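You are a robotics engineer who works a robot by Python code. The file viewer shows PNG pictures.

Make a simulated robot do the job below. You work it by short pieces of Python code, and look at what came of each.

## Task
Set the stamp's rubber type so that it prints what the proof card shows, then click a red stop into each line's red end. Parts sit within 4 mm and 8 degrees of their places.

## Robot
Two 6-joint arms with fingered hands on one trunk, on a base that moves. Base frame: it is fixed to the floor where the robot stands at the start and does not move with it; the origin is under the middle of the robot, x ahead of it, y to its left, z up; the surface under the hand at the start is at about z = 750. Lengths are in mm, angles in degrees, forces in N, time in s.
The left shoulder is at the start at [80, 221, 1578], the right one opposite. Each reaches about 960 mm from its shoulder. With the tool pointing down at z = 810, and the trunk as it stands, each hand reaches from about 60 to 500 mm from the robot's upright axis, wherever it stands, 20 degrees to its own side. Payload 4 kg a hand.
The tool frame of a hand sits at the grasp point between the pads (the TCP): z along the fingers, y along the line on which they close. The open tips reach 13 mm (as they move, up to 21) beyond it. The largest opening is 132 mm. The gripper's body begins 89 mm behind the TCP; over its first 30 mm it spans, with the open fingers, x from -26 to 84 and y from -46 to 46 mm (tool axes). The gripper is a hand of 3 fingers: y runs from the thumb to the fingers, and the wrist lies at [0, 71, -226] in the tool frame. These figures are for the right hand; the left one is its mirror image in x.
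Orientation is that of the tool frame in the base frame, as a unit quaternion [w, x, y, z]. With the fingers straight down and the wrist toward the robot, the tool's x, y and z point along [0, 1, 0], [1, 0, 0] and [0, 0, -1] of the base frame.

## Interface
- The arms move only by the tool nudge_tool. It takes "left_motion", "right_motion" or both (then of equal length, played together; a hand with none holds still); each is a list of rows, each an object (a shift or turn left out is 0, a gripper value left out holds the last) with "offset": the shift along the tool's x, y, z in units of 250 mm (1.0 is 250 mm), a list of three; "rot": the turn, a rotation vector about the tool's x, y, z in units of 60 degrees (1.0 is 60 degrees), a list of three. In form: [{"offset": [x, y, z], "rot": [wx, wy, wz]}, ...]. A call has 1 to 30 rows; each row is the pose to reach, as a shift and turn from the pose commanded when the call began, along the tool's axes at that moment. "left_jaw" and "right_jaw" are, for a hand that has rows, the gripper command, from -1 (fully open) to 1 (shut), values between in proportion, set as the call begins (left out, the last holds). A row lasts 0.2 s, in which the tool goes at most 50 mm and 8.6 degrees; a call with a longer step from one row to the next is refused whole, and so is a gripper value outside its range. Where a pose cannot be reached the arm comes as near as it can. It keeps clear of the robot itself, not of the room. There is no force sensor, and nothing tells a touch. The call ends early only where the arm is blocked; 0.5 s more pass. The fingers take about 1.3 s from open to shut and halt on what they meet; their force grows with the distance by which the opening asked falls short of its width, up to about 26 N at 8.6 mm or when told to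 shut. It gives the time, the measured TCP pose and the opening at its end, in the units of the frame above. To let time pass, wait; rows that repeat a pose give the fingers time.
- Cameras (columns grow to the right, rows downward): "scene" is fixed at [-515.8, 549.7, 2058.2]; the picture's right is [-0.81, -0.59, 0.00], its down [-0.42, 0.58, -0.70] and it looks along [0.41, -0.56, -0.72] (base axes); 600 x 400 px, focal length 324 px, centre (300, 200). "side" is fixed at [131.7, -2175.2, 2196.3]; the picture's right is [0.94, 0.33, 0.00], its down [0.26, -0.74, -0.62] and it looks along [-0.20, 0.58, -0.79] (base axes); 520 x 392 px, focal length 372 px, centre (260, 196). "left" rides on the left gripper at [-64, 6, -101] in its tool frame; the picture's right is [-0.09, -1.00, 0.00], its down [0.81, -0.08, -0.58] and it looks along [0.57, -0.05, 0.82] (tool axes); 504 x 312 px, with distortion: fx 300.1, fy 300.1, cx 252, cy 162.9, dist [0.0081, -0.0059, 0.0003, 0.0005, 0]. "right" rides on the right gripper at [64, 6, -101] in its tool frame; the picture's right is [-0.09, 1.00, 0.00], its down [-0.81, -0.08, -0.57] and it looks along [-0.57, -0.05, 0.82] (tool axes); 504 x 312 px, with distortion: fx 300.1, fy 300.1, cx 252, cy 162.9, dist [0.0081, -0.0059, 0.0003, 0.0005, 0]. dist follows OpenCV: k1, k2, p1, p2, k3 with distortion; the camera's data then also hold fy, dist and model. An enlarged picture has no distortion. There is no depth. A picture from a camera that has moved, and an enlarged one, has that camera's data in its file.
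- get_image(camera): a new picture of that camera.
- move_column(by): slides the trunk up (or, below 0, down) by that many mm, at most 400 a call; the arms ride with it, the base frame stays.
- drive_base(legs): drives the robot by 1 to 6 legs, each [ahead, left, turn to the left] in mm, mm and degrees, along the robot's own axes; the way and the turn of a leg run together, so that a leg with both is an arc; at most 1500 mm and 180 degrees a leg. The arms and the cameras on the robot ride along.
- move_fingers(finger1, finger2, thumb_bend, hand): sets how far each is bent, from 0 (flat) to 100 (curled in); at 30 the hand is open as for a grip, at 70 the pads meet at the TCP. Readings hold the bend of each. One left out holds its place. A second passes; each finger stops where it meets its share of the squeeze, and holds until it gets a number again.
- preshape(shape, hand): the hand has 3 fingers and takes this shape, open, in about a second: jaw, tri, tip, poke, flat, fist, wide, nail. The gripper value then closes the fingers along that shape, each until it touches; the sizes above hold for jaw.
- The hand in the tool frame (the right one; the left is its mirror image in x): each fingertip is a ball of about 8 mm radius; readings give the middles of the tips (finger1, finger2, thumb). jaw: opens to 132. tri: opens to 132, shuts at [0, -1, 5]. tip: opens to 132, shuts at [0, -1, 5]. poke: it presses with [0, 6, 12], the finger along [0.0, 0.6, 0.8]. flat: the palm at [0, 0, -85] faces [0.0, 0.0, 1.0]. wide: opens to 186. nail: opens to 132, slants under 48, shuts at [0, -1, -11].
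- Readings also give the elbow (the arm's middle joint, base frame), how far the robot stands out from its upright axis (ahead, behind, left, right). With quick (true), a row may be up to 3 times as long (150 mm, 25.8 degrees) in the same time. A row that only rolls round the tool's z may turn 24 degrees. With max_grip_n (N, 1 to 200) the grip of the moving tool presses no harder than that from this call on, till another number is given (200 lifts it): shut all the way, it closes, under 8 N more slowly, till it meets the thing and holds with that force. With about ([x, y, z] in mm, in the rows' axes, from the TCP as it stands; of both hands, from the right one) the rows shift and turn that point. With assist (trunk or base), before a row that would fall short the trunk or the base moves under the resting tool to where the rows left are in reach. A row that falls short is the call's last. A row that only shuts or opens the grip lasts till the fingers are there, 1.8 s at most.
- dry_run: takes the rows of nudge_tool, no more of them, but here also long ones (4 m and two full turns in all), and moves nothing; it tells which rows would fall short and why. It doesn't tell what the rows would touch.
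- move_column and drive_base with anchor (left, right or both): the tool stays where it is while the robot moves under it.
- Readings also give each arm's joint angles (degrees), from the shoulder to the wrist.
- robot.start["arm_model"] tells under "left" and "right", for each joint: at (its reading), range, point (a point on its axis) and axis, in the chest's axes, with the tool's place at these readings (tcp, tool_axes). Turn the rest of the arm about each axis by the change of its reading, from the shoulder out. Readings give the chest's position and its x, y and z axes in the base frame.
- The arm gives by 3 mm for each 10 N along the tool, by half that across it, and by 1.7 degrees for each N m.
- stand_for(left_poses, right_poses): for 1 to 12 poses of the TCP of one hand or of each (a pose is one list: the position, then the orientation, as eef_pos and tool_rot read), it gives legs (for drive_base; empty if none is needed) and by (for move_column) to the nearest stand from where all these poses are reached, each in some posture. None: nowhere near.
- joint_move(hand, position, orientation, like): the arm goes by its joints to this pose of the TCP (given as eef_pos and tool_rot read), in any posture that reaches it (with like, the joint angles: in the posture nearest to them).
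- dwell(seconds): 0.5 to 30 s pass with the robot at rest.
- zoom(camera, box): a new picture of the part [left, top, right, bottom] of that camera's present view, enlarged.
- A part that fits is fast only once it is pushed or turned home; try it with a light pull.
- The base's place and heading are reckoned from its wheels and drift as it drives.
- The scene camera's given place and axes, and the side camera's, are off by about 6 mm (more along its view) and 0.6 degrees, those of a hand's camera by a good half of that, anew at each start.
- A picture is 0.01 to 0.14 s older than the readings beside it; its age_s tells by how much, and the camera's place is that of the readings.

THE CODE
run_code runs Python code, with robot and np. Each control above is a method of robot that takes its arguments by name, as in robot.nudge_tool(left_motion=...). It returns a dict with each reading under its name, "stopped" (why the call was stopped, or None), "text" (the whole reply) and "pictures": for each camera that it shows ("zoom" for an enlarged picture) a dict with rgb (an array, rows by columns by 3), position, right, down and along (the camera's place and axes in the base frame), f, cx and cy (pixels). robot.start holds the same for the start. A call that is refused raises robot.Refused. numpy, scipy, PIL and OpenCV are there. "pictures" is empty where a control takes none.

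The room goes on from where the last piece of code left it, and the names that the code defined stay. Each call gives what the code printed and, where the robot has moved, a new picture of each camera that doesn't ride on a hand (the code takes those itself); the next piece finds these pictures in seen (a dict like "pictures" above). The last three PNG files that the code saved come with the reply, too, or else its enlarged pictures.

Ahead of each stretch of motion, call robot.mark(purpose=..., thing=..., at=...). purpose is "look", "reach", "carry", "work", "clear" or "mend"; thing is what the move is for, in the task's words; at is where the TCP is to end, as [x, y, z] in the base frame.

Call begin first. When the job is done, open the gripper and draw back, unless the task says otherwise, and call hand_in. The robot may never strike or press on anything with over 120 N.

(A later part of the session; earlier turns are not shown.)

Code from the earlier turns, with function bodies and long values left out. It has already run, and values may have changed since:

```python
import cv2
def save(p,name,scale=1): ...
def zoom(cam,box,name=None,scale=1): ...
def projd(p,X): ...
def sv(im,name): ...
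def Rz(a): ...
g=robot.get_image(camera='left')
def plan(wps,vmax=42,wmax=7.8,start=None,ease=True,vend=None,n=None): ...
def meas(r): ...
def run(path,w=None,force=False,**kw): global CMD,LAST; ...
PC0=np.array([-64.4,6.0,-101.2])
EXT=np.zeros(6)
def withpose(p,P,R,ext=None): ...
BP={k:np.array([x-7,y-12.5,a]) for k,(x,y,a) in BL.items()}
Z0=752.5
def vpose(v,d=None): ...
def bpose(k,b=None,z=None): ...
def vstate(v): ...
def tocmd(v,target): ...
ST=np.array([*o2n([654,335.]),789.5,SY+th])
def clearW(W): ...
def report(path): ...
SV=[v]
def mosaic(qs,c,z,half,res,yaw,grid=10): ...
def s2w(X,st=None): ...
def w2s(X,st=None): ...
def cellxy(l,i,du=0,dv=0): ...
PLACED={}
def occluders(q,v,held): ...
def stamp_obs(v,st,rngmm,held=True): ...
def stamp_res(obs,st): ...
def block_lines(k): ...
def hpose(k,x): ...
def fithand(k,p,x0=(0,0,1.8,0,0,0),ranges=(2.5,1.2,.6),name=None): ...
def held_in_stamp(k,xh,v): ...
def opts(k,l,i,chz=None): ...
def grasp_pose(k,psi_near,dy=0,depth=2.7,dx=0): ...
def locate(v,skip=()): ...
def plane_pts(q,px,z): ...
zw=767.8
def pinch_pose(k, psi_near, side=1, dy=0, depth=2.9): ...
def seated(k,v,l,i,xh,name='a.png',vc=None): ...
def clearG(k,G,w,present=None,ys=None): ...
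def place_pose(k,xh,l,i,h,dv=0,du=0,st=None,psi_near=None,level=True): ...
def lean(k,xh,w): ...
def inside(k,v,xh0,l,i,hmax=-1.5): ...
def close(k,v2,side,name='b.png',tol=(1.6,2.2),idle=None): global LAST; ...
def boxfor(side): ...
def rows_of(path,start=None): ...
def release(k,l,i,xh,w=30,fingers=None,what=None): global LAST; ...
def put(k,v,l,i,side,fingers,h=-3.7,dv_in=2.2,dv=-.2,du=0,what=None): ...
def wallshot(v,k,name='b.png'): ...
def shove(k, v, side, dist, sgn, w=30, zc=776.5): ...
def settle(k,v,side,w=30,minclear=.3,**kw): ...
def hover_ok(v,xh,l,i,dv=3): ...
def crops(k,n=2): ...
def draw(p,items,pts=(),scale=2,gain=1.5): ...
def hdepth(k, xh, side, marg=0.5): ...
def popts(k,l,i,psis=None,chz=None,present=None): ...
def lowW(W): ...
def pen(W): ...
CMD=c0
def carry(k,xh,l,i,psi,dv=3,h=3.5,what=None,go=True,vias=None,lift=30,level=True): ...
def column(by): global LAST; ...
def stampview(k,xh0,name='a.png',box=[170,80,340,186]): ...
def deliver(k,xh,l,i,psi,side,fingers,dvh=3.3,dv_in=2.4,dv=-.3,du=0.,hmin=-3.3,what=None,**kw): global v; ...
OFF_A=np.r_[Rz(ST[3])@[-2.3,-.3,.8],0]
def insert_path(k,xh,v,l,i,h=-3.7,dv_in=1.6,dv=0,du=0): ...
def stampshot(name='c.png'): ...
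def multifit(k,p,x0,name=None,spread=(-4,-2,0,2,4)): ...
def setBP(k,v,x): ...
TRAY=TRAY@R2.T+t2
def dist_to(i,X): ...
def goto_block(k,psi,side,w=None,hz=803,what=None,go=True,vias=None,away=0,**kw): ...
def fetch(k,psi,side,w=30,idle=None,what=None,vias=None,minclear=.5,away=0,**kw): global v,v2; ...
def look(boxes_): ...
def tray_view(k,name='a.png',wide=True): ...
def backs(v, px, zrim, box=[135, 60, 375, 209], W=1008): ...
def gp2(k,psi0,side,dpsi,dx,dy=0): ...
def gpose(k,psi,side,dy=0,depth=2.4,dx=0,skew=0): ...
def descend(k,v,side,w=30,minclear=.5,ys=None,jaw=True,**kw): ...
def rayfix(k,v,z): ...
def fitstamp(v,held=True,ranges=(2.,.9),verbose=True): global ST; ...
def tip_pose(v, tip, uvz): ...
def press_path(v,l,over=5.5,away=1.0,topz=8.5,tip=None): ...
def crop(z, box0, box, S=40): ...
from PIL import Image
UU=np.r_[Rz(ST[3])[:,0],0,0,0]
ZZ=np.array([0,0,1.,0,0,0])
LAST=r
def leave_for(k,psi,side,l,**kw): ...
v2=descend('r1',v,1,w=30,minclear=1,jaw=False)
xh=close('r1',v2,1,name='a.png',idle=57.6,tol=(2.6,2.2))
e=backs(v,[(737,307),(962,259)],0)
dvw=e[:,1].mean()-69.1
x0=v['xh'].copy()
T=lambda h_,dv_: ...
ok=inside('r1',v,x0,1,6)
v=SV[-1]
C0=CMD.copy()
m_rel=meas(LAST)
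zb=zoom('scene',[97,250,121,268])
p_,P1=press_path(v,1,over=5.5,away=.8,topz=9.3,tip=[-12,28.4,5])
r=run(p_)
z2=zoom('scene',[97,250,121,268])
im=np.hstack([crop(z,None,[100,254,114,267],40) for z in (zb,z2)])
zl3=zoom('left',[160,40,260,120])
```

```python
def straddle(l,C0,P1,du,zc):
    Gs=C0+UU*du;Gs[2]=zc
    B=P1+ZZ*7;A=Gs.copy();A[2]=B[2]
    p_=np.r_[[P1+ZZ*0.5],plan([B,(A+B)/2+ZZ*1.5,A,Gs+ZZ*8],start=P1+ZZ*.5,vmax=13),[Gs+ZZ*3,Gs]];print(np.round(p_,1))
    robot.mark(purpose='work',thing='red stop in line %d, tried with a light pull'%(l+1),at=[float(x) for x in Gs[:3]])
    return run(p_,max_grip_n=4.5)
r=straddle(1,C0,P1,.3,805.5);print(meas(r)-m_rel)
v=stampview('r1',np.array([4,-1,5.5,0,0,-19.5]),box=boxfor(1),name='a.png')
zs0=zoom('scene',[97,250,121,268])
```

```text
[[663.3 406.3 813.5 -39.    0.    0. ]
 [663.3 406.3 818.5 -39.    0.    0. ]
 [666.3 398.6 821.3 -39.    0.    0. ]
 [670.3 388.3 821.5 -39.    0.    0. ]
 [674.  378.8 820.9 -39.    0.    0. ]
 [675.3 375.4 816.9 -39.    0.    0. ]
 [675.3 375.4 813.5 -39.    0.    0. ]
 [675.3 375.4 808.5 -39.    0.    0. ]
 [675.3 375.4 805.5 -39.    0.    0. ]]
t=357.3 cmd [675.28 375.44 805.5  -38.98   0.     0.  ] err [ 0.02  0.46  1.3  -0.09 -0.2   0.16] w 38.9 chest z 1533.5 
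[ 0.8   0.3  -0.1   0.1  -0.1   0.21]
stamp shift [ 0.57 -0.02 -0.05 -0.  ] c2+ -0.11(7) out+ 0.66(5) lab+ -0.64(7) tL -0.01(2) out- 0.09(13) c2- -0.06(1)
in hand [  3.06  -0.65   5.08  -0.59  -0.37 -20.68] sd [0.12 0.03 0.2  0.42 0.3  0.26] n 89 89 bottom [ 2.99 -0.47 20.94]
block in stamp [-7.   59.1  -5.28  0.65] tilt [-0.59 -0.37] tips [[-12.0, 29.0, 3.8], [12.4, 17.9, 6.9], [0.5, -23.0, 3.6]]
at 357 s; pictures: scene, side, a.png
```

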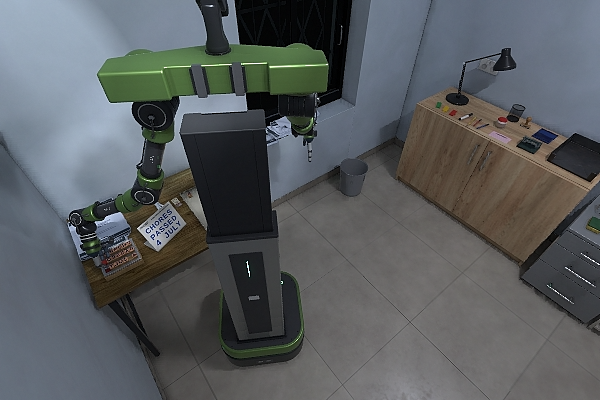

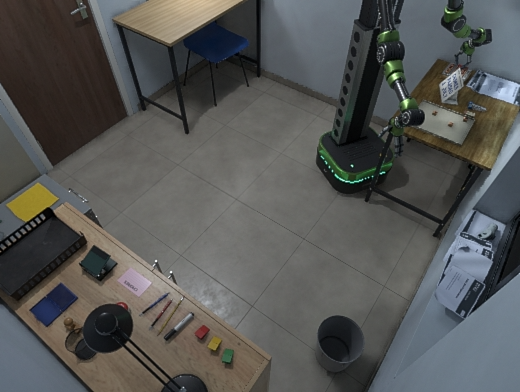

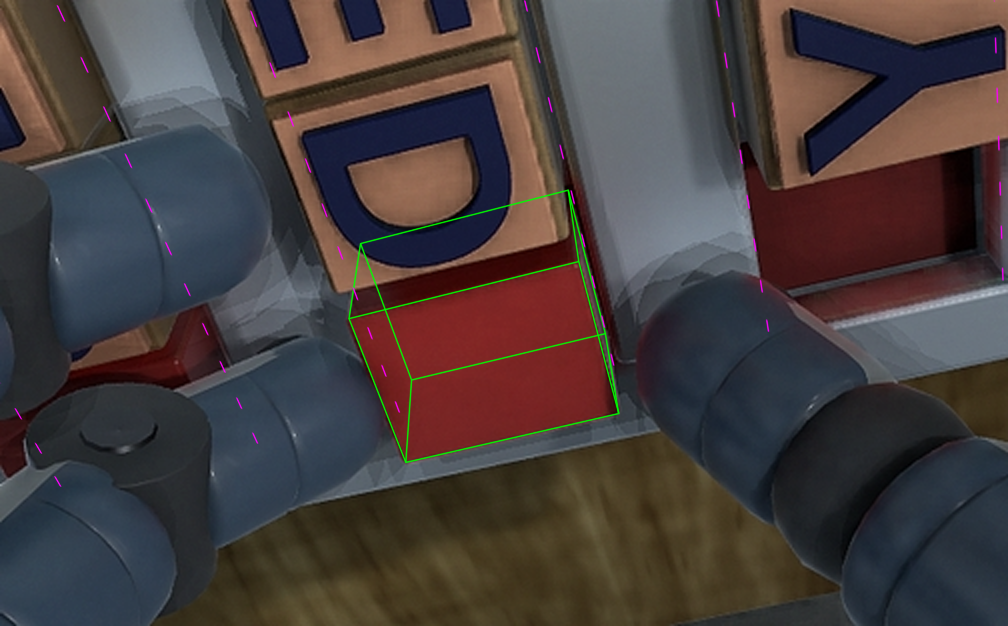

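```python
def pulltest(box,cbox):
    global LAST
    r=robot.move_fingers(finger2=72,thumb_bend=72,hand='left');LAST=r;m0=meas(r);print(r['left_fingertips'],r['left_bend'],m0-CMD)
    za=zoom('left',[150,60,350,184]);zs1=zoom('scene',box)
    tp=np.array(r['left_fingertips']);gap=np.linalg.norm(tp[1]-tp[2])-16.6;print('between the tips',gap)
    if gap<24:
        d=m0[2]-CMD[2];r=run(np.array([CMD+ZZ*(2+max(d,0)*.5),CMD+ZZ*(3.8+max(d,0))]));print(r['left_fingertips'],r['left_bend'],meas(r)-m0)
    zb_=zoom('left',[150,60,350,184]);zs2=zoom('scene',box)
    Image.fromarray(np.clip(np.hstack([za['rgb'],zb_['rgb']])*1.4,0,255).astype(np.uint8)).save('a.png')
    im=np.hstack([crop(z,None,cbox,30) for z in (zs0,zs1,zs2)])
    Image.fromarray(np.clip(im*1.5,0,255).astype(np.uint8)).save('b.png')
pulltest([97,250,121,268],[100,254,114,267])
```

```text
[[-12.5, 30.0, 4.0], [12.4, 17.9, 6.9], [-0.8, -17.9, 6.1]] [57.0, 64.0, 67.0] [-0.08  0.86  0.8  -0.09 -0.05  0.1 ]
between the tips 21.564381299845536
t=359.9 cmd [675.28 375.44 810.1  -38.98   0.     0.  ] err [ 0.02 -0.74  0.8  -0.09  0.1   0.05] w 33.9 chest z 1533.5 
[[-12.5, 30.0, 4.0], [12.1, 16.2, 6.2], [-0.8, -17.9, 6.1]] [57.0, 65.0, 66.0] [ 0.1  -1.6   4.6   0.    0.15 -0.05]
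at 360 s; pictures: scene, side, a.png, b.png
```

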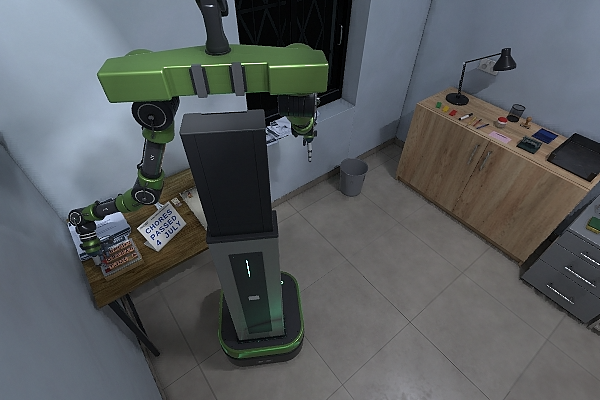

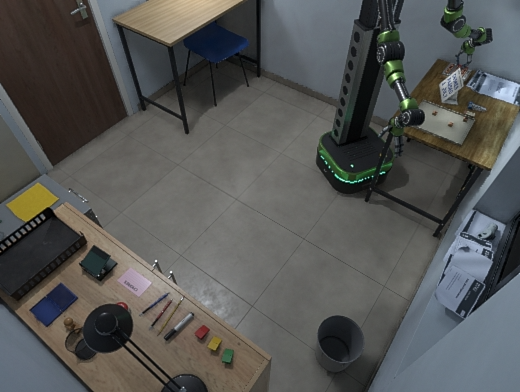

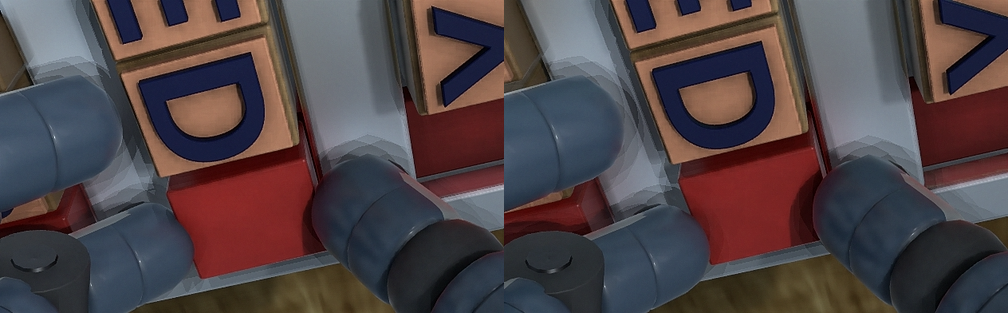

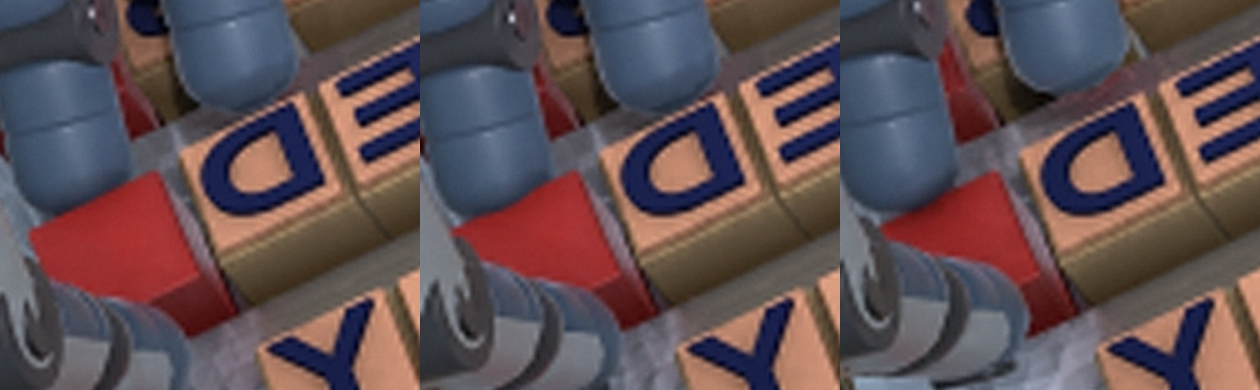

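```python
PLACED['r1']=np.array([-7,59.2,-7.3,.6])
leave_for('r3',-19,1,1,dy=2)
v=tray_view('r3');print(v['ok'],v['n'],BP['r3'])
G=gpose('r3',-19,1);print(G,clearG('r3',G,30),vstate(v)-meas(LAST)[:4])
stampshot()
```

```text
t=360.8 cmd [675.28 375.44 822.1  -38.98   0.     0.  ] err [ 0.72  0.66 -1.4  -0.09 -0.05  0.1 ] w 31.2 chest z 1533.5 
costs [np.float64(3.4), np.float64(4.8)]
n=20 q1 -17..86 q5 39 q6 -111.1..-87 q7 80 slack 64 step 15 card 24 wall 70 zmax 861 tilt 15 low -0
t=366.0 cmd [ 439.84 -221.9   803.    -18.58    0.      0.  ] err [ 0.66 -2.   -1.7  -0.22  0.03  0.16] w 29.8 chest z 1532.5 
r3 67 [0.4 0.5 0.4]; located [ 0.1  -0.17 -0.04 -0.15 -0.39  0.6 ] sd [0.07 0.14 0.22] n 79 68 ['F', 'r3']
r3 edges 63 moved [0.48 0.51 0.74] at [ 439.99 -214.84    0.86]
True 63 [ 439.99 -214.84    0.87]
[ 438.5  -220.77  776.03  -17.83    0.      0.  ] [(41.6, 'wall', 7.8), (41.6, 'wall', 3.9), (-3.9, 'wall', 4.6)] [ 0.13 -0.26  0.86 -0.08]
at 366 s; pictures: scene, side, a.png, c.png
```

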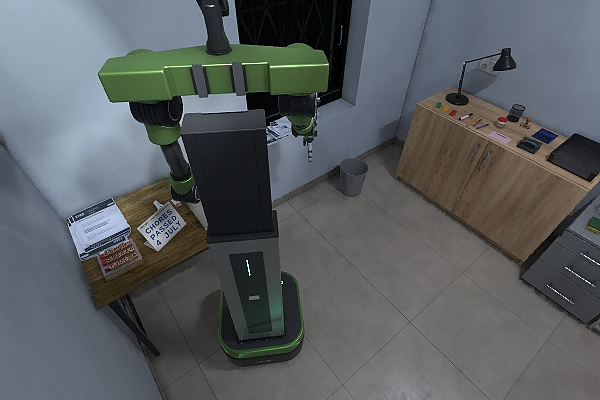

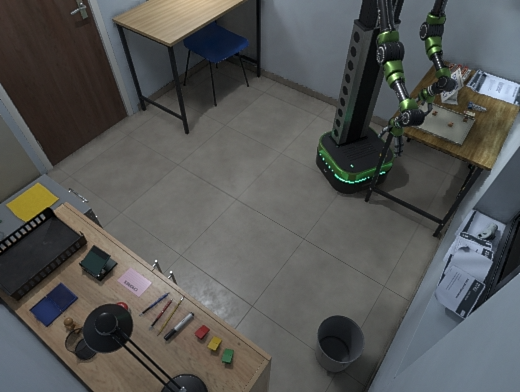

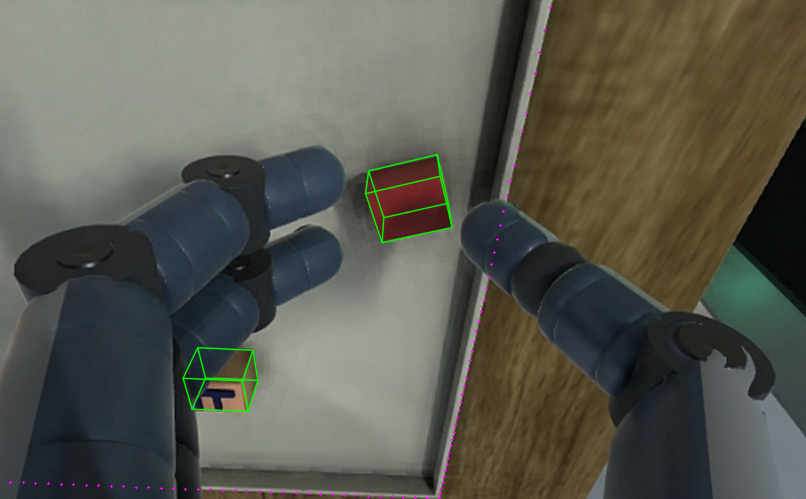

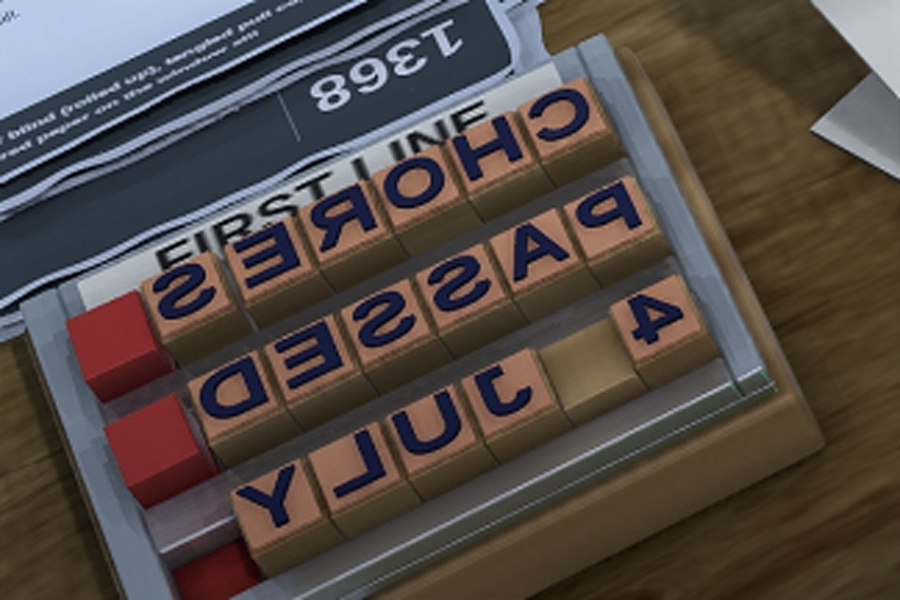

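```python
zz=zoom('left',[215,80,355,167]);q=withpose(zz,*vpose(v));im=draw(q,[('r3',*bpose('r3'))],gain=1.3)
a,b=TRAY[2],TRAY[3];d=(b-a)/np.linalg.norm(b-a);n=np.array([d[1],-d[0]]);print(n)
for off,zq,col in ((0,zw,(255,0,255)),(3.9,zw,(255,255,0)),(3.9,Z0,(0,255,255))):
    uv=projd(q,np.c_[a+n*off+np.arange(0,200,2)[:,None]*d,np.full(100,zq)])*2
    for x in uv:
        if np.abs(x).max()<2000: cv2.circle(im,tuple(x.astype(int)),2,col,-1)
sv(im,'b.png')
for dy in (2,3,4,6,7):
  for zup in (0,2,4):
    G=gpose('r3',-19,1,dy=dy);G[2]+=zup;print(dy,zup,clearG('r3',G,30)[2],end=' | ')
  print()
```

```text
[ 0.95 -0.31]
2 0 (-2.4, 'wall', 2.7) | 2 2 (-1.0, 'wall', 2.7) | 2 4 (0.5, 'wall', 2.8) | 
3 0 (-1.5, 'wall', 1.8) | 3 2 (-0.3, 'wall', 1.8) | 3 4 (1.1, 'wall', 1.9) | 
4 0 (-0.6, 'wall', 0.8) | 4 2 (0.4, 'wall', 0.8) | 4 4 (1.8, 'wall', 0.9) | 
6 0 (1.0, 'wall', -1.1) | 6 2 (2.1, 'wall', -1.1) | 6 4 (3.2, 'wall', -0.9) | 
7 0 (1.9, 'wall', -2.0) | 7 2 (2.9, 'wall', -2.0) | 7 4 (4.0, 'wall', -1.8) |
at 366 s; pictures: b.png
```

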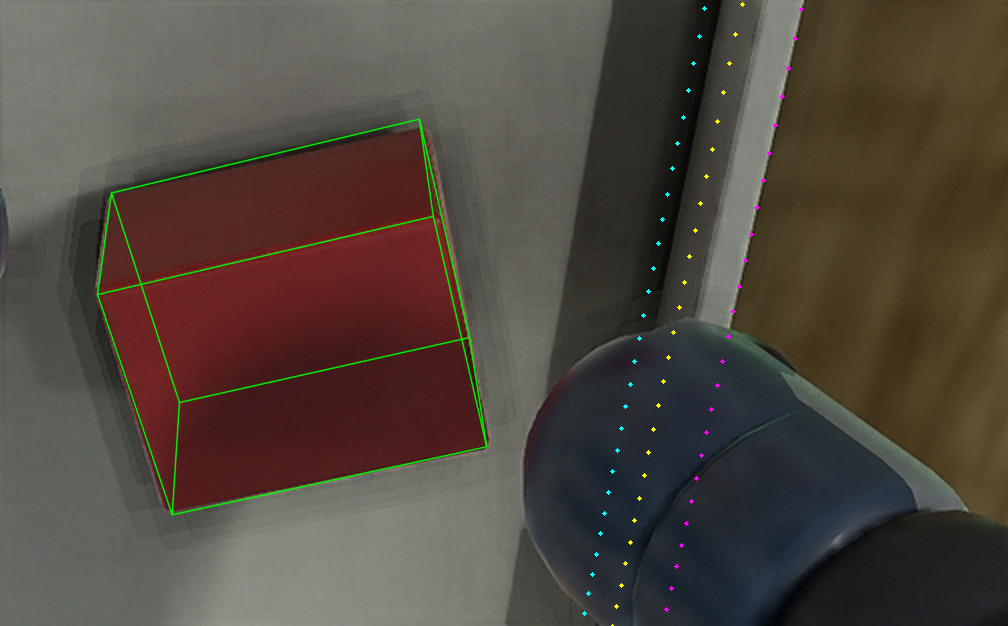

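```python
def Gs_(s,zup):
    G0=gpose('r3',-19,1,dx=.32*s,dy=.947*s);G=tocmd(v,G0);G[2]=G0[2]+.3+.35*(G[2]-G0[2])+zup;return G
p_=np.r_[plan([Gs_(2.3,17),Gs_(2.3,8)],vmax=10),[Gs_(2.5,4.8),Gs_(4.6,3),Gs_(6.6,1),Gs_(7.2,0)]];print(np.round(p_,1))
r=run(p_)
v2=look([boxfor(1)]);x=fithand('r3',v2['z'][0],np.r_[4.7,-4.6,2.4,0,0,-18.7],(3,2,1,.6),name='a.png');print(r['left_fingertips'])
```

```text
[[ 439.9 -220.1  799.7  -18.     0.     0. ]
 [ 440.  -218.5  792.4  -17.5    0.     0. ]
 [ 440.  -218.5  787.2  -17.5    0.     0. ]
 [ 440.  -218.5  784.6  -17.5    0.     0. ]
 [ 440.2 -218.5  781.4  -17.5    0.     0. ]
 [ 442.3 -218.4  779.6  -17.5    0.     0. ]
 [ 444.3 -218.4  777.6  -17.5    0.     0. ]
 [ 444.9 -218.4  776.6  -17.5    0.     0. ]]
t=367.8 cmd [ 444.91 -218.41  776.62  -17.53    0.      0.  ] err [-0.01  0.31 -0.92 -0.13 -0.04  0.25] w 29.8 chest z 1532.5 
in hand [  3.59  -4.1    2.17  -1.55   1.43 -15.61] sd [0.1  0.04 0.18 0.4  0.18 0.27] n 119 96 bottom [ 4.04 -3.73 18.02]
[[-12.1, 22.7, 5.5], [11.3, 22.5, 5.8], [-0.6, -23.8, 3.1]]
at 368 s; pictures: scene, side, a.png
```

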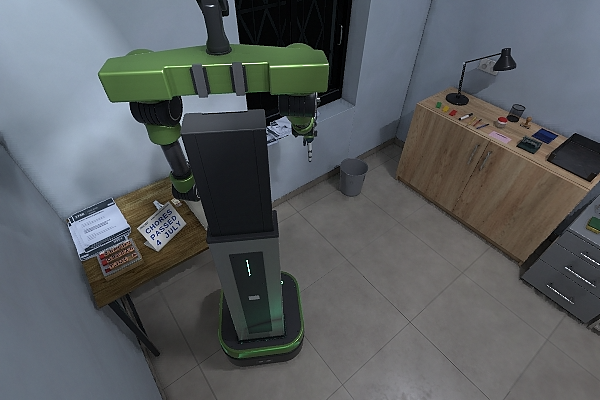

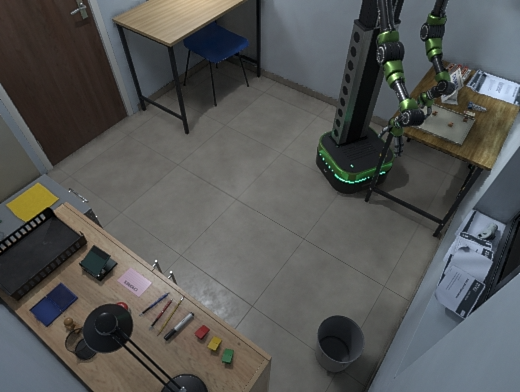

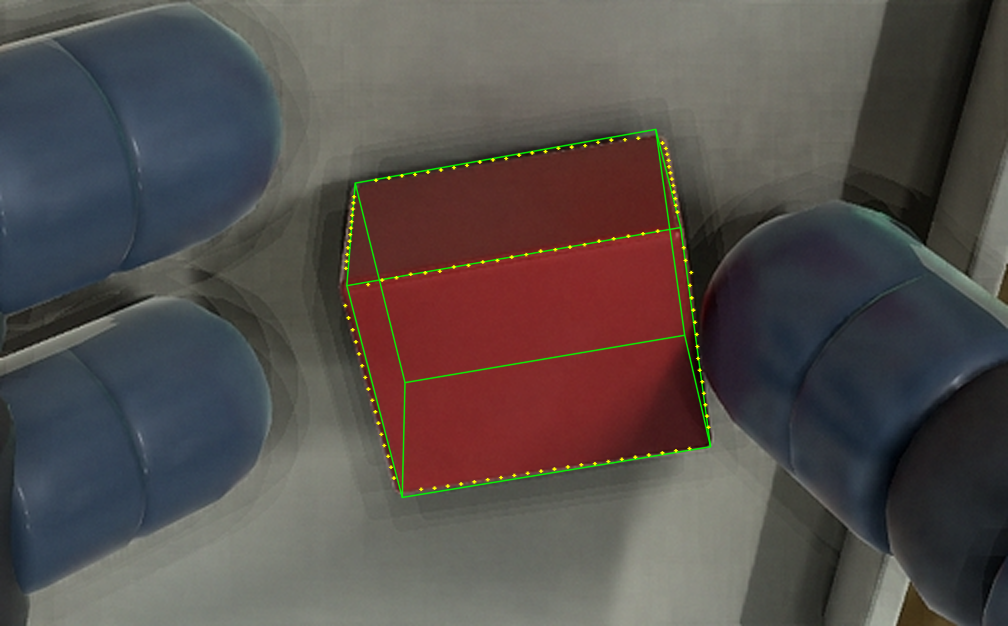

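```python
v2['ih']=(np.array([4.6,-1,2.3]),-17);v2['want']=v2['ih'][0];v2['n']=99
r=robot.move_fingers(finger2=72,thumb_bend=72,finger1=57.6,hand='left');LAST=r;tp=np.array(r['left_fingertips']);print(tp,r['left_bend'])
z=zoom('left',boxfor(1));xh=fithand('r3',z,np.r_[4.6,(tp[1,1]+tp[2,1])/2-.3,2.3,0,0,-18.5],(3,2,1,.6),name='a.png')
c=np.array(xh[:3])-(PC0+EXT[3:]);xh[:3]+=c/c[2]*(2.3-xh[2])*.6
assert np.abs(xh[3:5]).max()<4.5 and abs(xh[5]+19)<4
xh[3:5]=0;xh[5]=.6*xh[5]-.4*19.9
print('idle finger across the line',(tp[0,1]-xh[1])*np.cos(np.radians(xh[5]))-(xh[0]+12)*np.sin(np.radians(-xh[5])))
OFF=OFF_A+np.r_[Rz(ST[3])[:2,0]*.5+Rz(ST[3])[:2,1]*1.2,0,0]
r=carry('r3',xh,2,6,-38,dv=1.2,h=4.3,what='red stop to the red end of line 3')
v=stampview('r3',xh,box=boxfor(1),name='b.png');print('h',hdepth('r3',v['xh'],1),hover_ok(v,xh,2,6,1.2),v['st'],held_in_stamp('r3',xh,v))
```

```text
[[-11.6  29.8   5. ]
 [ 11.4  19.4   5.7]
 [ -0.9 -16.8   5.9]] [57.0, 63.0, 67.0]
in hand [  4.33   1.02   2.73  -1.95   1.58 -16.74] sd [0.11 0.03 0.19 0.39 0.18 0.26] n 115 96 bottom [ 4.84  1.49 18.58]
idle finger across the line 22.36046453771715
costs [np.float64(3.2), np.float64(6.2)]
n=20 q1 -16..91 q5 39 q6 -111.2..-84 q7 80 slack 65 step 16 card 21 wall 64 zmax 858 tilt 15 low -0
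t=373.8 cmd [634.55 391.56 814.04 -37.09   0.    -0.  ] err [ 0.85  0.34 -0.64 -0.29  0.2  -0.15] w 32.2 chest z 1532.3 
stamp shift [ 0.2 -0.  -0.  -0. ] out- -0.01(30)
in hand [  4.08   1.75   2.36   0.09  -0.44 -17.32] sd [0.12 0.03 0.19 0.36 0.28 0.27] n 89 79 bottom [ 3.96  1.74 18.21]
block in stamp [-47.32  61.95   5.22  -0.96] tilt [ 0.09 -0.44] tips [[-11.6, 29.8, 5.0], [11.4, 19.4, 5.7], [0.0, -15.6, 4.5]]
hover ok
h -3.9447443796908086 True [664.1  320.32 790.61 -19.09] [-47.95  62.3    5.22  -0.27]
at 374 s; pictures: scene, side, a.png, b.png
```

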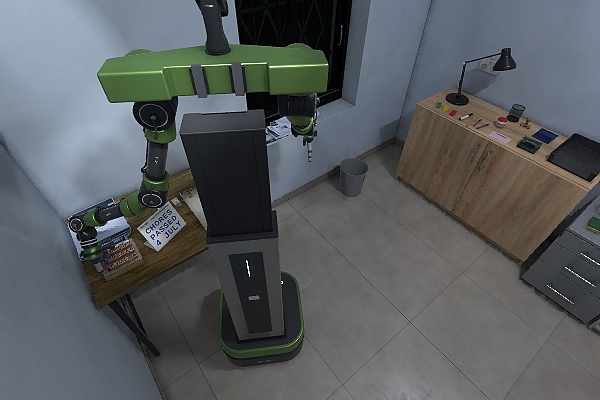

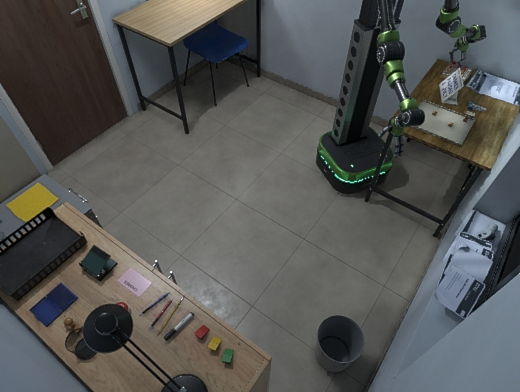

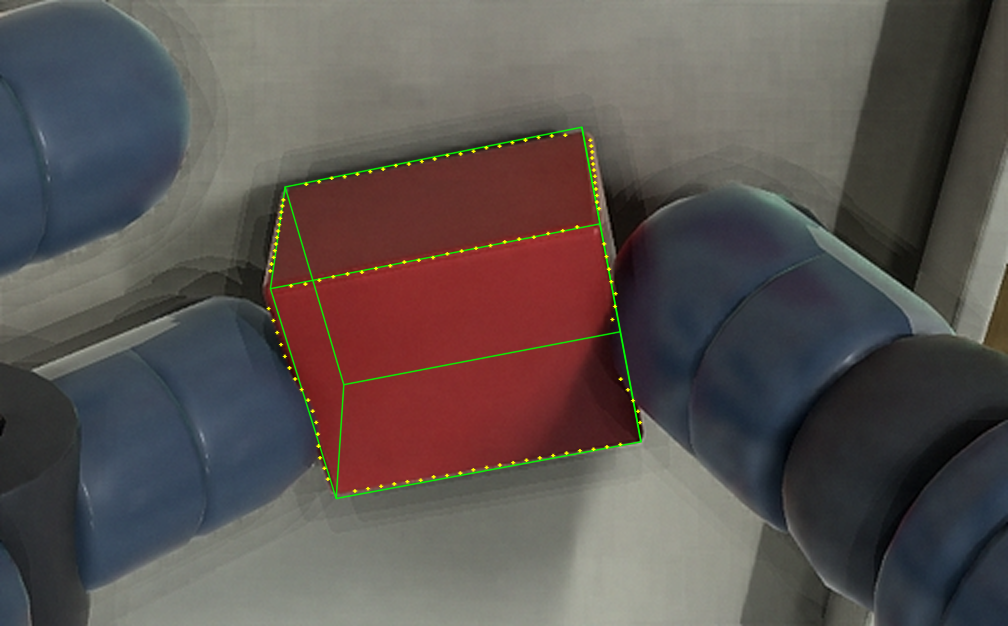

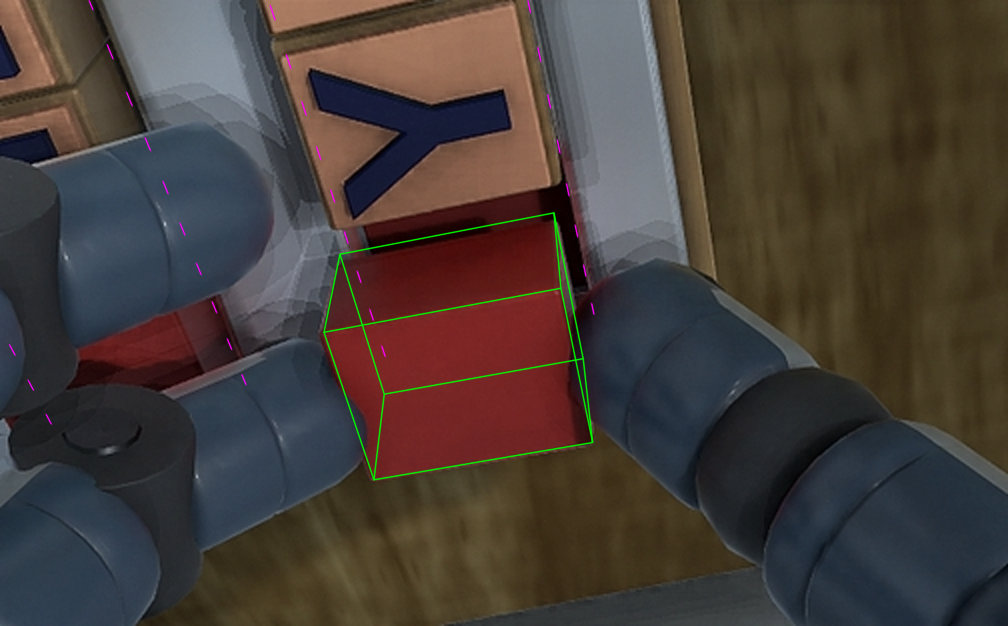

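```python
vp=[s for s in SV if abs(s['cmd'][0]-674.03)<.1][0]
yref=backs(vp,[(738,163),(983,110)],11.3);ynow=backs(v,[(335,229),(553,183)],11.3);print(yref,ynow)
dvw=ynow[:,1].mean()-(yref[:,1].mean()+.09);print(dvw);assert abs(dvw)<2.2
x0=v['xh'].copy();x0[3:5]=[0,0];x0[5]=-17.6;x0[1]-=.15
T=lambda h_,dv_:tocmd(v,place_pose('r3',x0,2,6,h_,dv=dv_+dvw,du=-.15,st=v['st']))
p_=np.array([T(3.6,-.3),T(2,-1.2),T(.3,-1.3),T(-1.6,-1.2),T(-3.1,-1.0)]);print(np.round(p_,1),lean('r3',x0,p_[-1]))
r=run(p_);v=stampview('r3',x0,box=boxfor(1),name='b.png');ok=inside('r3',v,x0,2,6)
if ok: release('r3',2,6,v['xh'],fingers=dict(thumb_bend=62),what='red stop in line 3')
```

```text
[[-37.28  46.47  11.3 ]
 [-60.03  46.86  11.3 ]] [[-37.8   46.91  11.3 ]
 [-59.8   47.03  11.3 ]]
0.21173027526357657
[[632.5 389.1 812.4 -36.4   0.   -0. ]
 [632.2 388.3 810.8 -36.4   0.   -0. ]
 [632.2 388.2 809.1 -36.4   0.   -0. ]
 [632.2 388.3 807.2 -36.4   0.   -0. ]
 [632.3 388.5 805.7 -36.4   0.   -0. ]] 0.0
t=375.2 cmd [632.26 388.45 805.7  -36.42   0.    -0.  ] err [0.44 0.35 0.1  0.16 0.1  0.05] w 31.4 chest z 1532.3 
stamp shift [-0.43  0.41  0.01 -0.  ] out- 0.01(25) outL 0.08(9)
in hand [  3.63   2.02   1.67  -0.73  -0.15 -16.87] sd [0.13 0.04 0.21 0.4  0.26 0.28] n 86 72 bottom [ 3.62  2.23 17.53]
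block in stamp [-48.55  56.91  -3.41  -0.44] tilt [-0.73 -0.15] tips [[-11.6, 29.8, 5.0], [11.4, 19.4, 5.7], [0.0, -15.6, 4.5]]
inside [-48.55  56.91  -3.41  -0.44] aim -48.35 59.3
[[-11.6, 29.8, 5.0], [11.4, 19.4, 5.7], [-0.2, -23.4, 5.1]] [57.0, 63.0, 62.0]
in hand [  4.45   1.82   6.09  -0.4    2.98 -16.97] sd [0.15 0.06 0.26 0.72 0.25 0.4 ] n 58 51 bottom [ 5.28  1.81 21.93]
seated r3 [-48.37  58.25  -7.1   -0.52] tilt [-0.4   2.98] | on the floor: [-48.34  58.37  -7.3   -0.52] aim -48.35 59.3
at 376 s; pictures: scene, side, b.png, a.png
```

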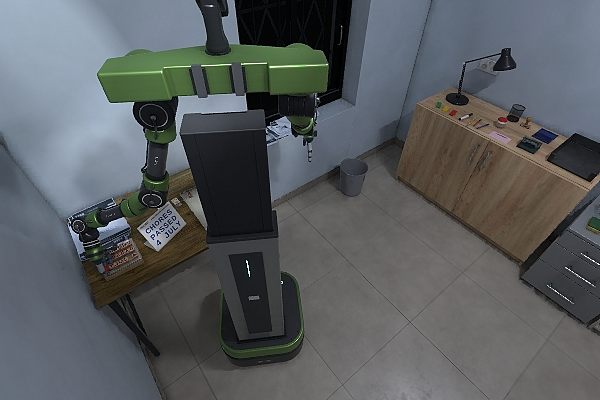

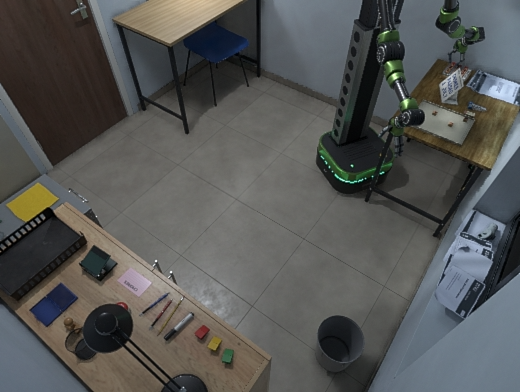

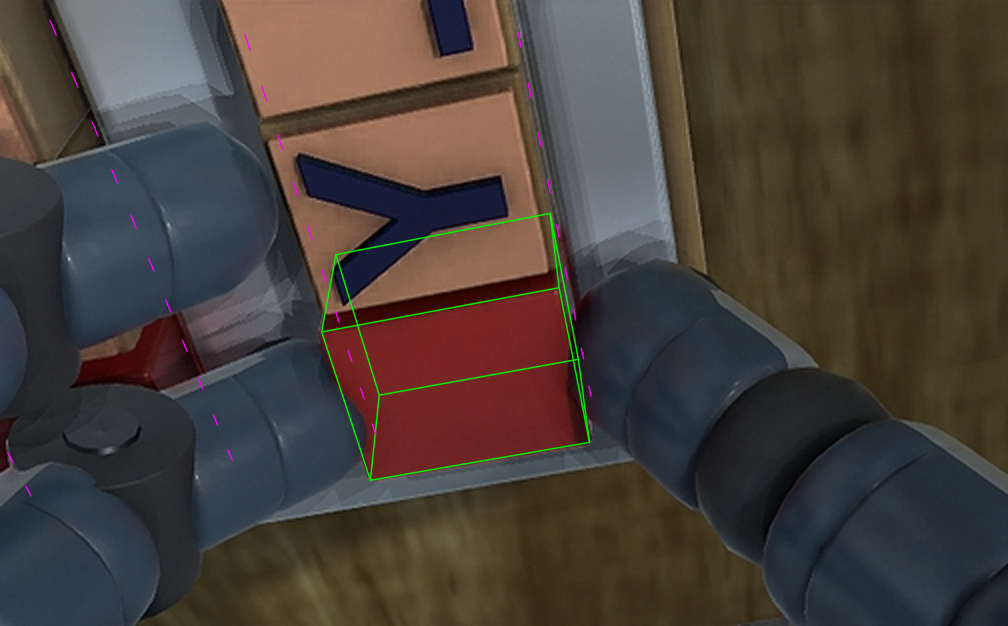

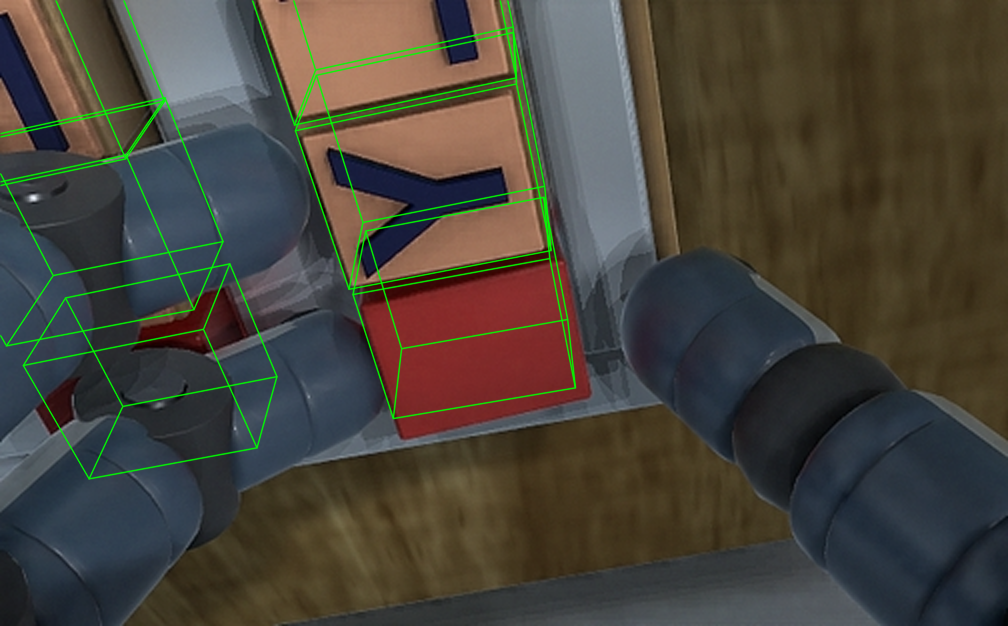

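```python
v=SV[-1];C0=CMD.copy();m_rel=meas(LAST)
SB=[100,255,124,273]
zb=zoom('scene',SB)
p_,P1=press_path(v,2,over=6,away=.6,topz=9.3,tip=[-12,29.6,5]);print(np.round(p_,1),report(p_),P1)
robot.mark(purpose='work',thing='red stop in line 3, pressed home',at=[float(x) for x in p_[-1][:3]])
r=run(p_);print(r['left_fingertips'])
z2=zoom('scene',SB)
im=np.hstack([crop(z,None,[103,260,117,273],40) for z in (zb,z2)])
Image.fromarray(np.clip(im*1.5,0,255).astype(np.uint8)).save('a.png')
zl3=zoom('left',[160,40,260,120]);save(zl3,'b.png',2)
```

```text
[[632.8 388.3 807.2 -36.4   0.    0. ]
 [632.8 388.3 812.7 -36.4   0.    0. ]
 [632.8 388.3 817.8 -36.4   0.    0. ]
 [630.4 394.8 822.  -36.4   0.    0. ]
 [626.4 405.4 822.2 -36.4   0.    0. ]
 [622.6 415.4 821.7 -36.4   0.    0. ]
 [620.7 420.4 819.  -36.4   0.    0. ]
 [620.7 420.4 815.5 -36.4   0.    0. ]
 [620.7 420.4 812.3 -36.4   0.    0. ]
 [620.7 420.4 809.9 -36.4   0.    0. ]
 [620.7 420.4 807.5 -36.4   0.    0. ]] n=11 q1 91..95 q5 40 q6 -85.1..-80 q7 74 slack 53 step 2 card 117 wall 40 zmax 822 tilt 0 [620.75 420.39 813.47 -36.42   0.     0.  ]
t=378.9 cmd [620.75 420.39 807.47 -36.42   0.     0.  ] err [ 0.65 -0.89  4.23 -0.35 -0.67 -0.21] w 42.3 chest z 1532.9 
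[[-11.7, 32.6, 3.6], [11.4, 19.4, 5.7], [-0.3, -22.9, 4.9]]
at 379 s; pictures: scene, side, a.png, b.png
```

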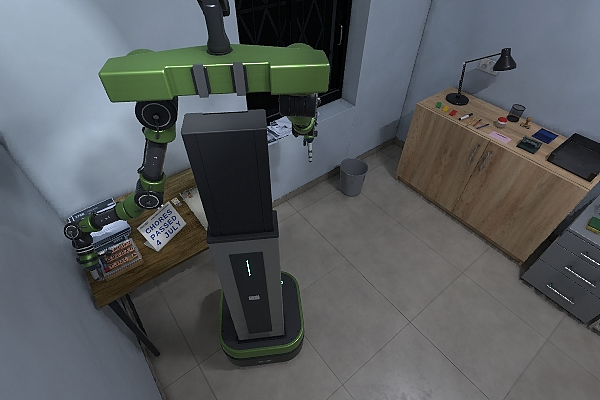

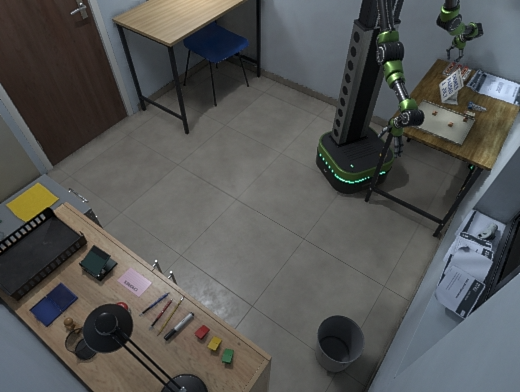

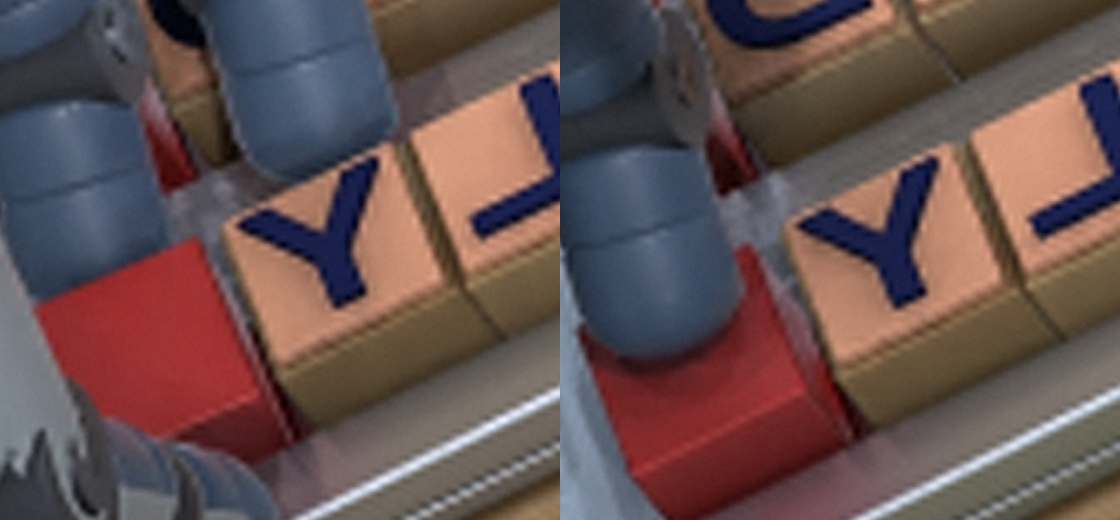

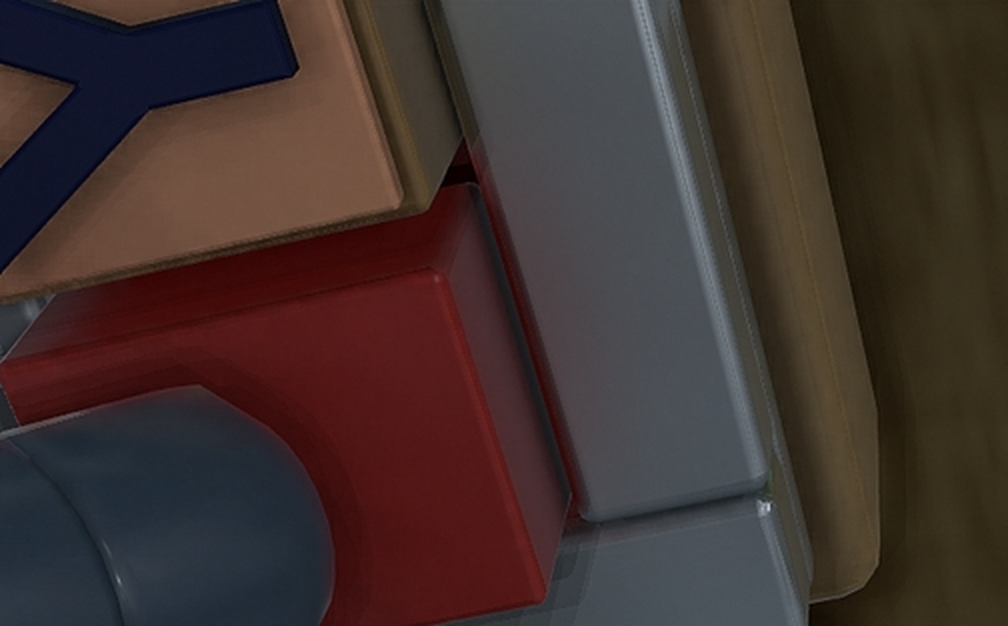

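```python
r=straddle(2,C0,P1,.9,805.2);print(meas(r)-m_rel)
v=stampview('r3',np.array([4.5,.5,5.5,0,0,-17.5]),box=boxfor(1),name='c.png')
zs0=zoom('scene',SB)
e=meas(r)-m_rel
if e[2]<1.8 and abs(v['xh'][1]-.7)<2: pulltest(SB,[103,260,117,273])
```

```text
[[620.7 420.4 814.  -36.4   0.    0. ]
 [620.7 420.4 819.2 -36.4   0.    0. ]
 [624.  412.  821.8 -36.4   0.    0. ]
 [628.1 401.3 821.9 -36.4   0.    0. ]
 [631.9 391.2 821.3 -36.4   0.    0. ]
 [633.1 388.2 816.8 -36.4   0.    0. ]
 [633.1 388.2 813.2 -36.4   0.    0. ]
 [633.1 388.2 808.2 -36.4   0.    0. ]
 [633.1 388.2 805.2 -36.4   0.    0. ]]
t=381.4 cmd [633.11 388.16 805.2  -36.42   0.     0.  ] err [ 0.89  0.34  0.9  -0.1  -0.05  0.1 ] w 38.9 chest z 1532.2 
[ 1.2  -0.5   0.4  -0.   -0.15  0.05]
stamp shift [-0.19 -0.16 -0.   -0.  ] out- 0.00(25) outL -0.04(8)
in hand [  4.51  -0.06   4.53  -0.37  -0.68 -17.36] sd [0.11 0.03 0.18 0.39 0.26 0.25] n 89 87 bottom [ 4.34  0.07 20.39]
block in stamp [-48.51  58.76  -5.4   -0.06] tilt [-0.37 -0.68] tips [[-12.1, 29.2, 3.7], [11.4, 19.4, 5.7], [-0.3, -22.9, 4.9]]
[[-12.9, 29.7, 3.3], [11.6, 18.3, 5.7], [0.1, -18.6, 5.2]] [58.0, 64.0, 66.0] [ 1.59  0.84  1.   -0.1   0.1   0.05]
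between the tips 22.053719096614756
t=383.8 cmd [633.11 388.16 810.   -36.42   0.     0.  ] err [ 0.79 -0.76  0.5  -0.1   0.31  0.15] w 33.5 chest z 1533.0 
[[-12.1, 30.1, 2.6], [11.8, 17.4, 5.2], [0.3, -16.9, 5.6]] [57.0, 64.0, 66.0] [-0.8 -1.6  4.3  0.   0.2  0.1]
at 384 s; pictures: scene, side, c.png, a.png, b.png
```

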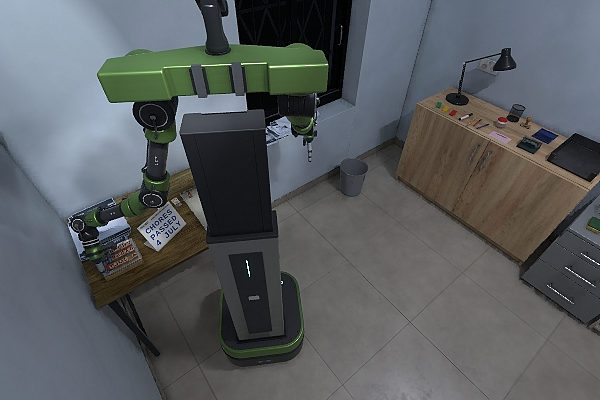

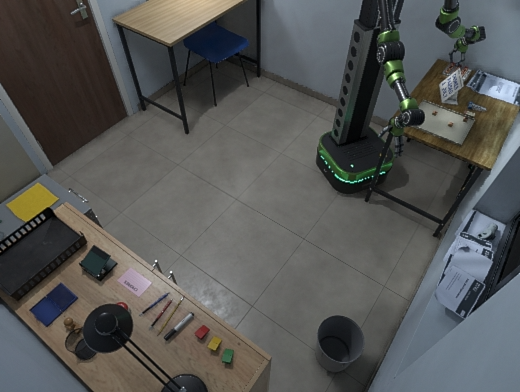

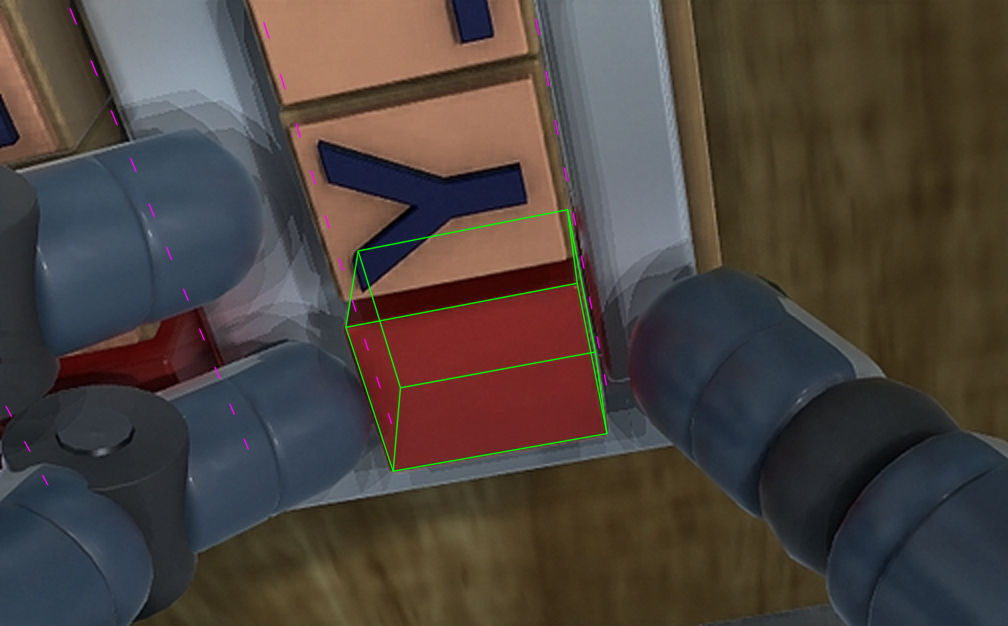

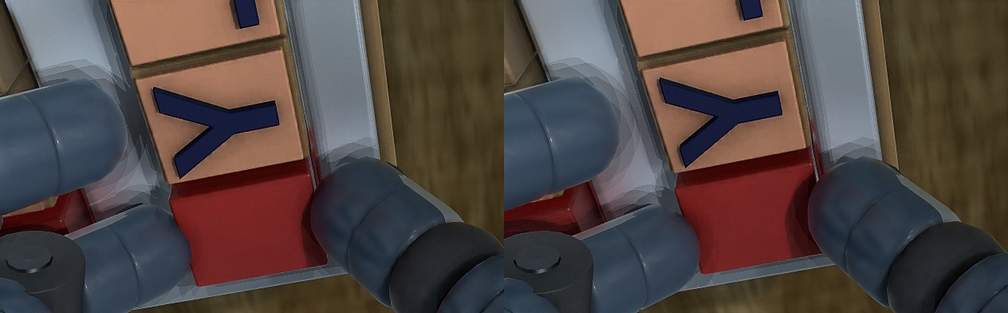

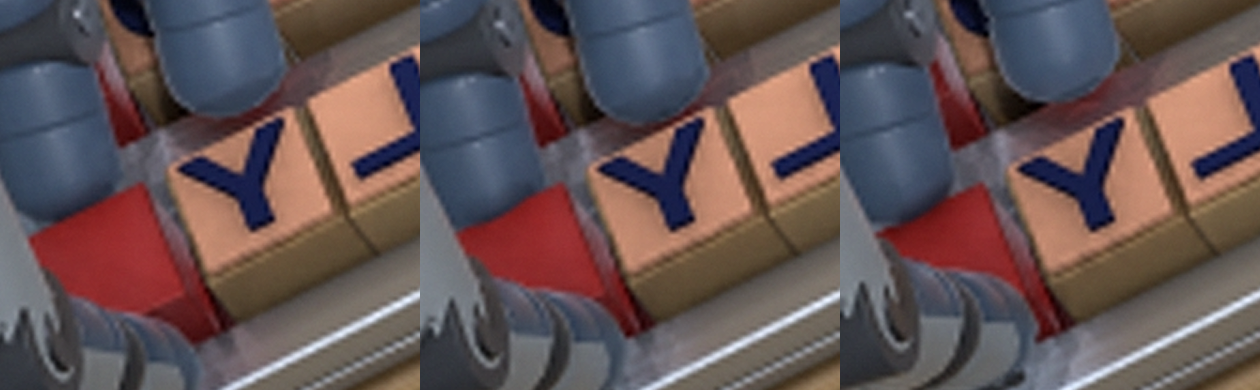

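```python
E=np.array([625,215,950,CMD[3],0,0]);S0=CMD+ZZ*14
p_=plan([S0+ZZ*45,E],start=S0);print(report(p_),lowW(p_).min())
assert clearW(p_)[0].min()>25 and clearW(p_)[1].min()>30
robot.mark(purpose='clear',thing='the set stamp',at=[float(x) for x in E[:3]])
run(np.array([CMD+ZZ*5,S0]))
run(p_,w=80)
z=zoom('scene',[96,236,148,280]);save(z,'a.png',1.8)
g=robot.get_image(camera='left')['pictures']['left'];save(g,'b.png',2)
z=zoom('scene',[132,200,196,256]);save(z,'c.png',1.3)
```

```text
n=8 q1 69..91 q5 40 q6 -118.4..-89 q7 81 slack 88 step 9 card 36 wall 67 zmax 950 tilt 0 7.330439519960578
t=384.8 cmd [633.11 388.16 824.   -36.42   0.     0.  ] err [ 0.19 -0.16 -0.1  -0.1   0.31  0.15] w 32.1 chest z 1533.0 
left hand would fall short: row 7, 8 (row 7: joint 5 at its end (1 is at the shoulder); short by 14.0 mm and 0.0 degrees; the last pose is in reach with the trunk moved by 50.0 mm; with assist the robot looks for a place from which the rows are in reach)
left fingertips at the last pose, as now bent (base frame): [[642.0, 187.0, 947.0], [645.0, 216.0, 944.0], [613.0, 224.0, 946.0]]
Traceback (most recent call last):
  File "code168", line 7, in <module>
    run(p_,w=80)
    ~~~^^^^^^^^^
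  File "code23", line 20, in run
    if 'every row is in reach' not in d['text']: print(d['text']);raise RuntimeError('dry run short')
                                                                  ^^^^^^^^^^^^^^^^^^^^^^^^^^^^^^^^^^^
RuntimeError: dry run short
at 385 s; pictures: scene, side
```

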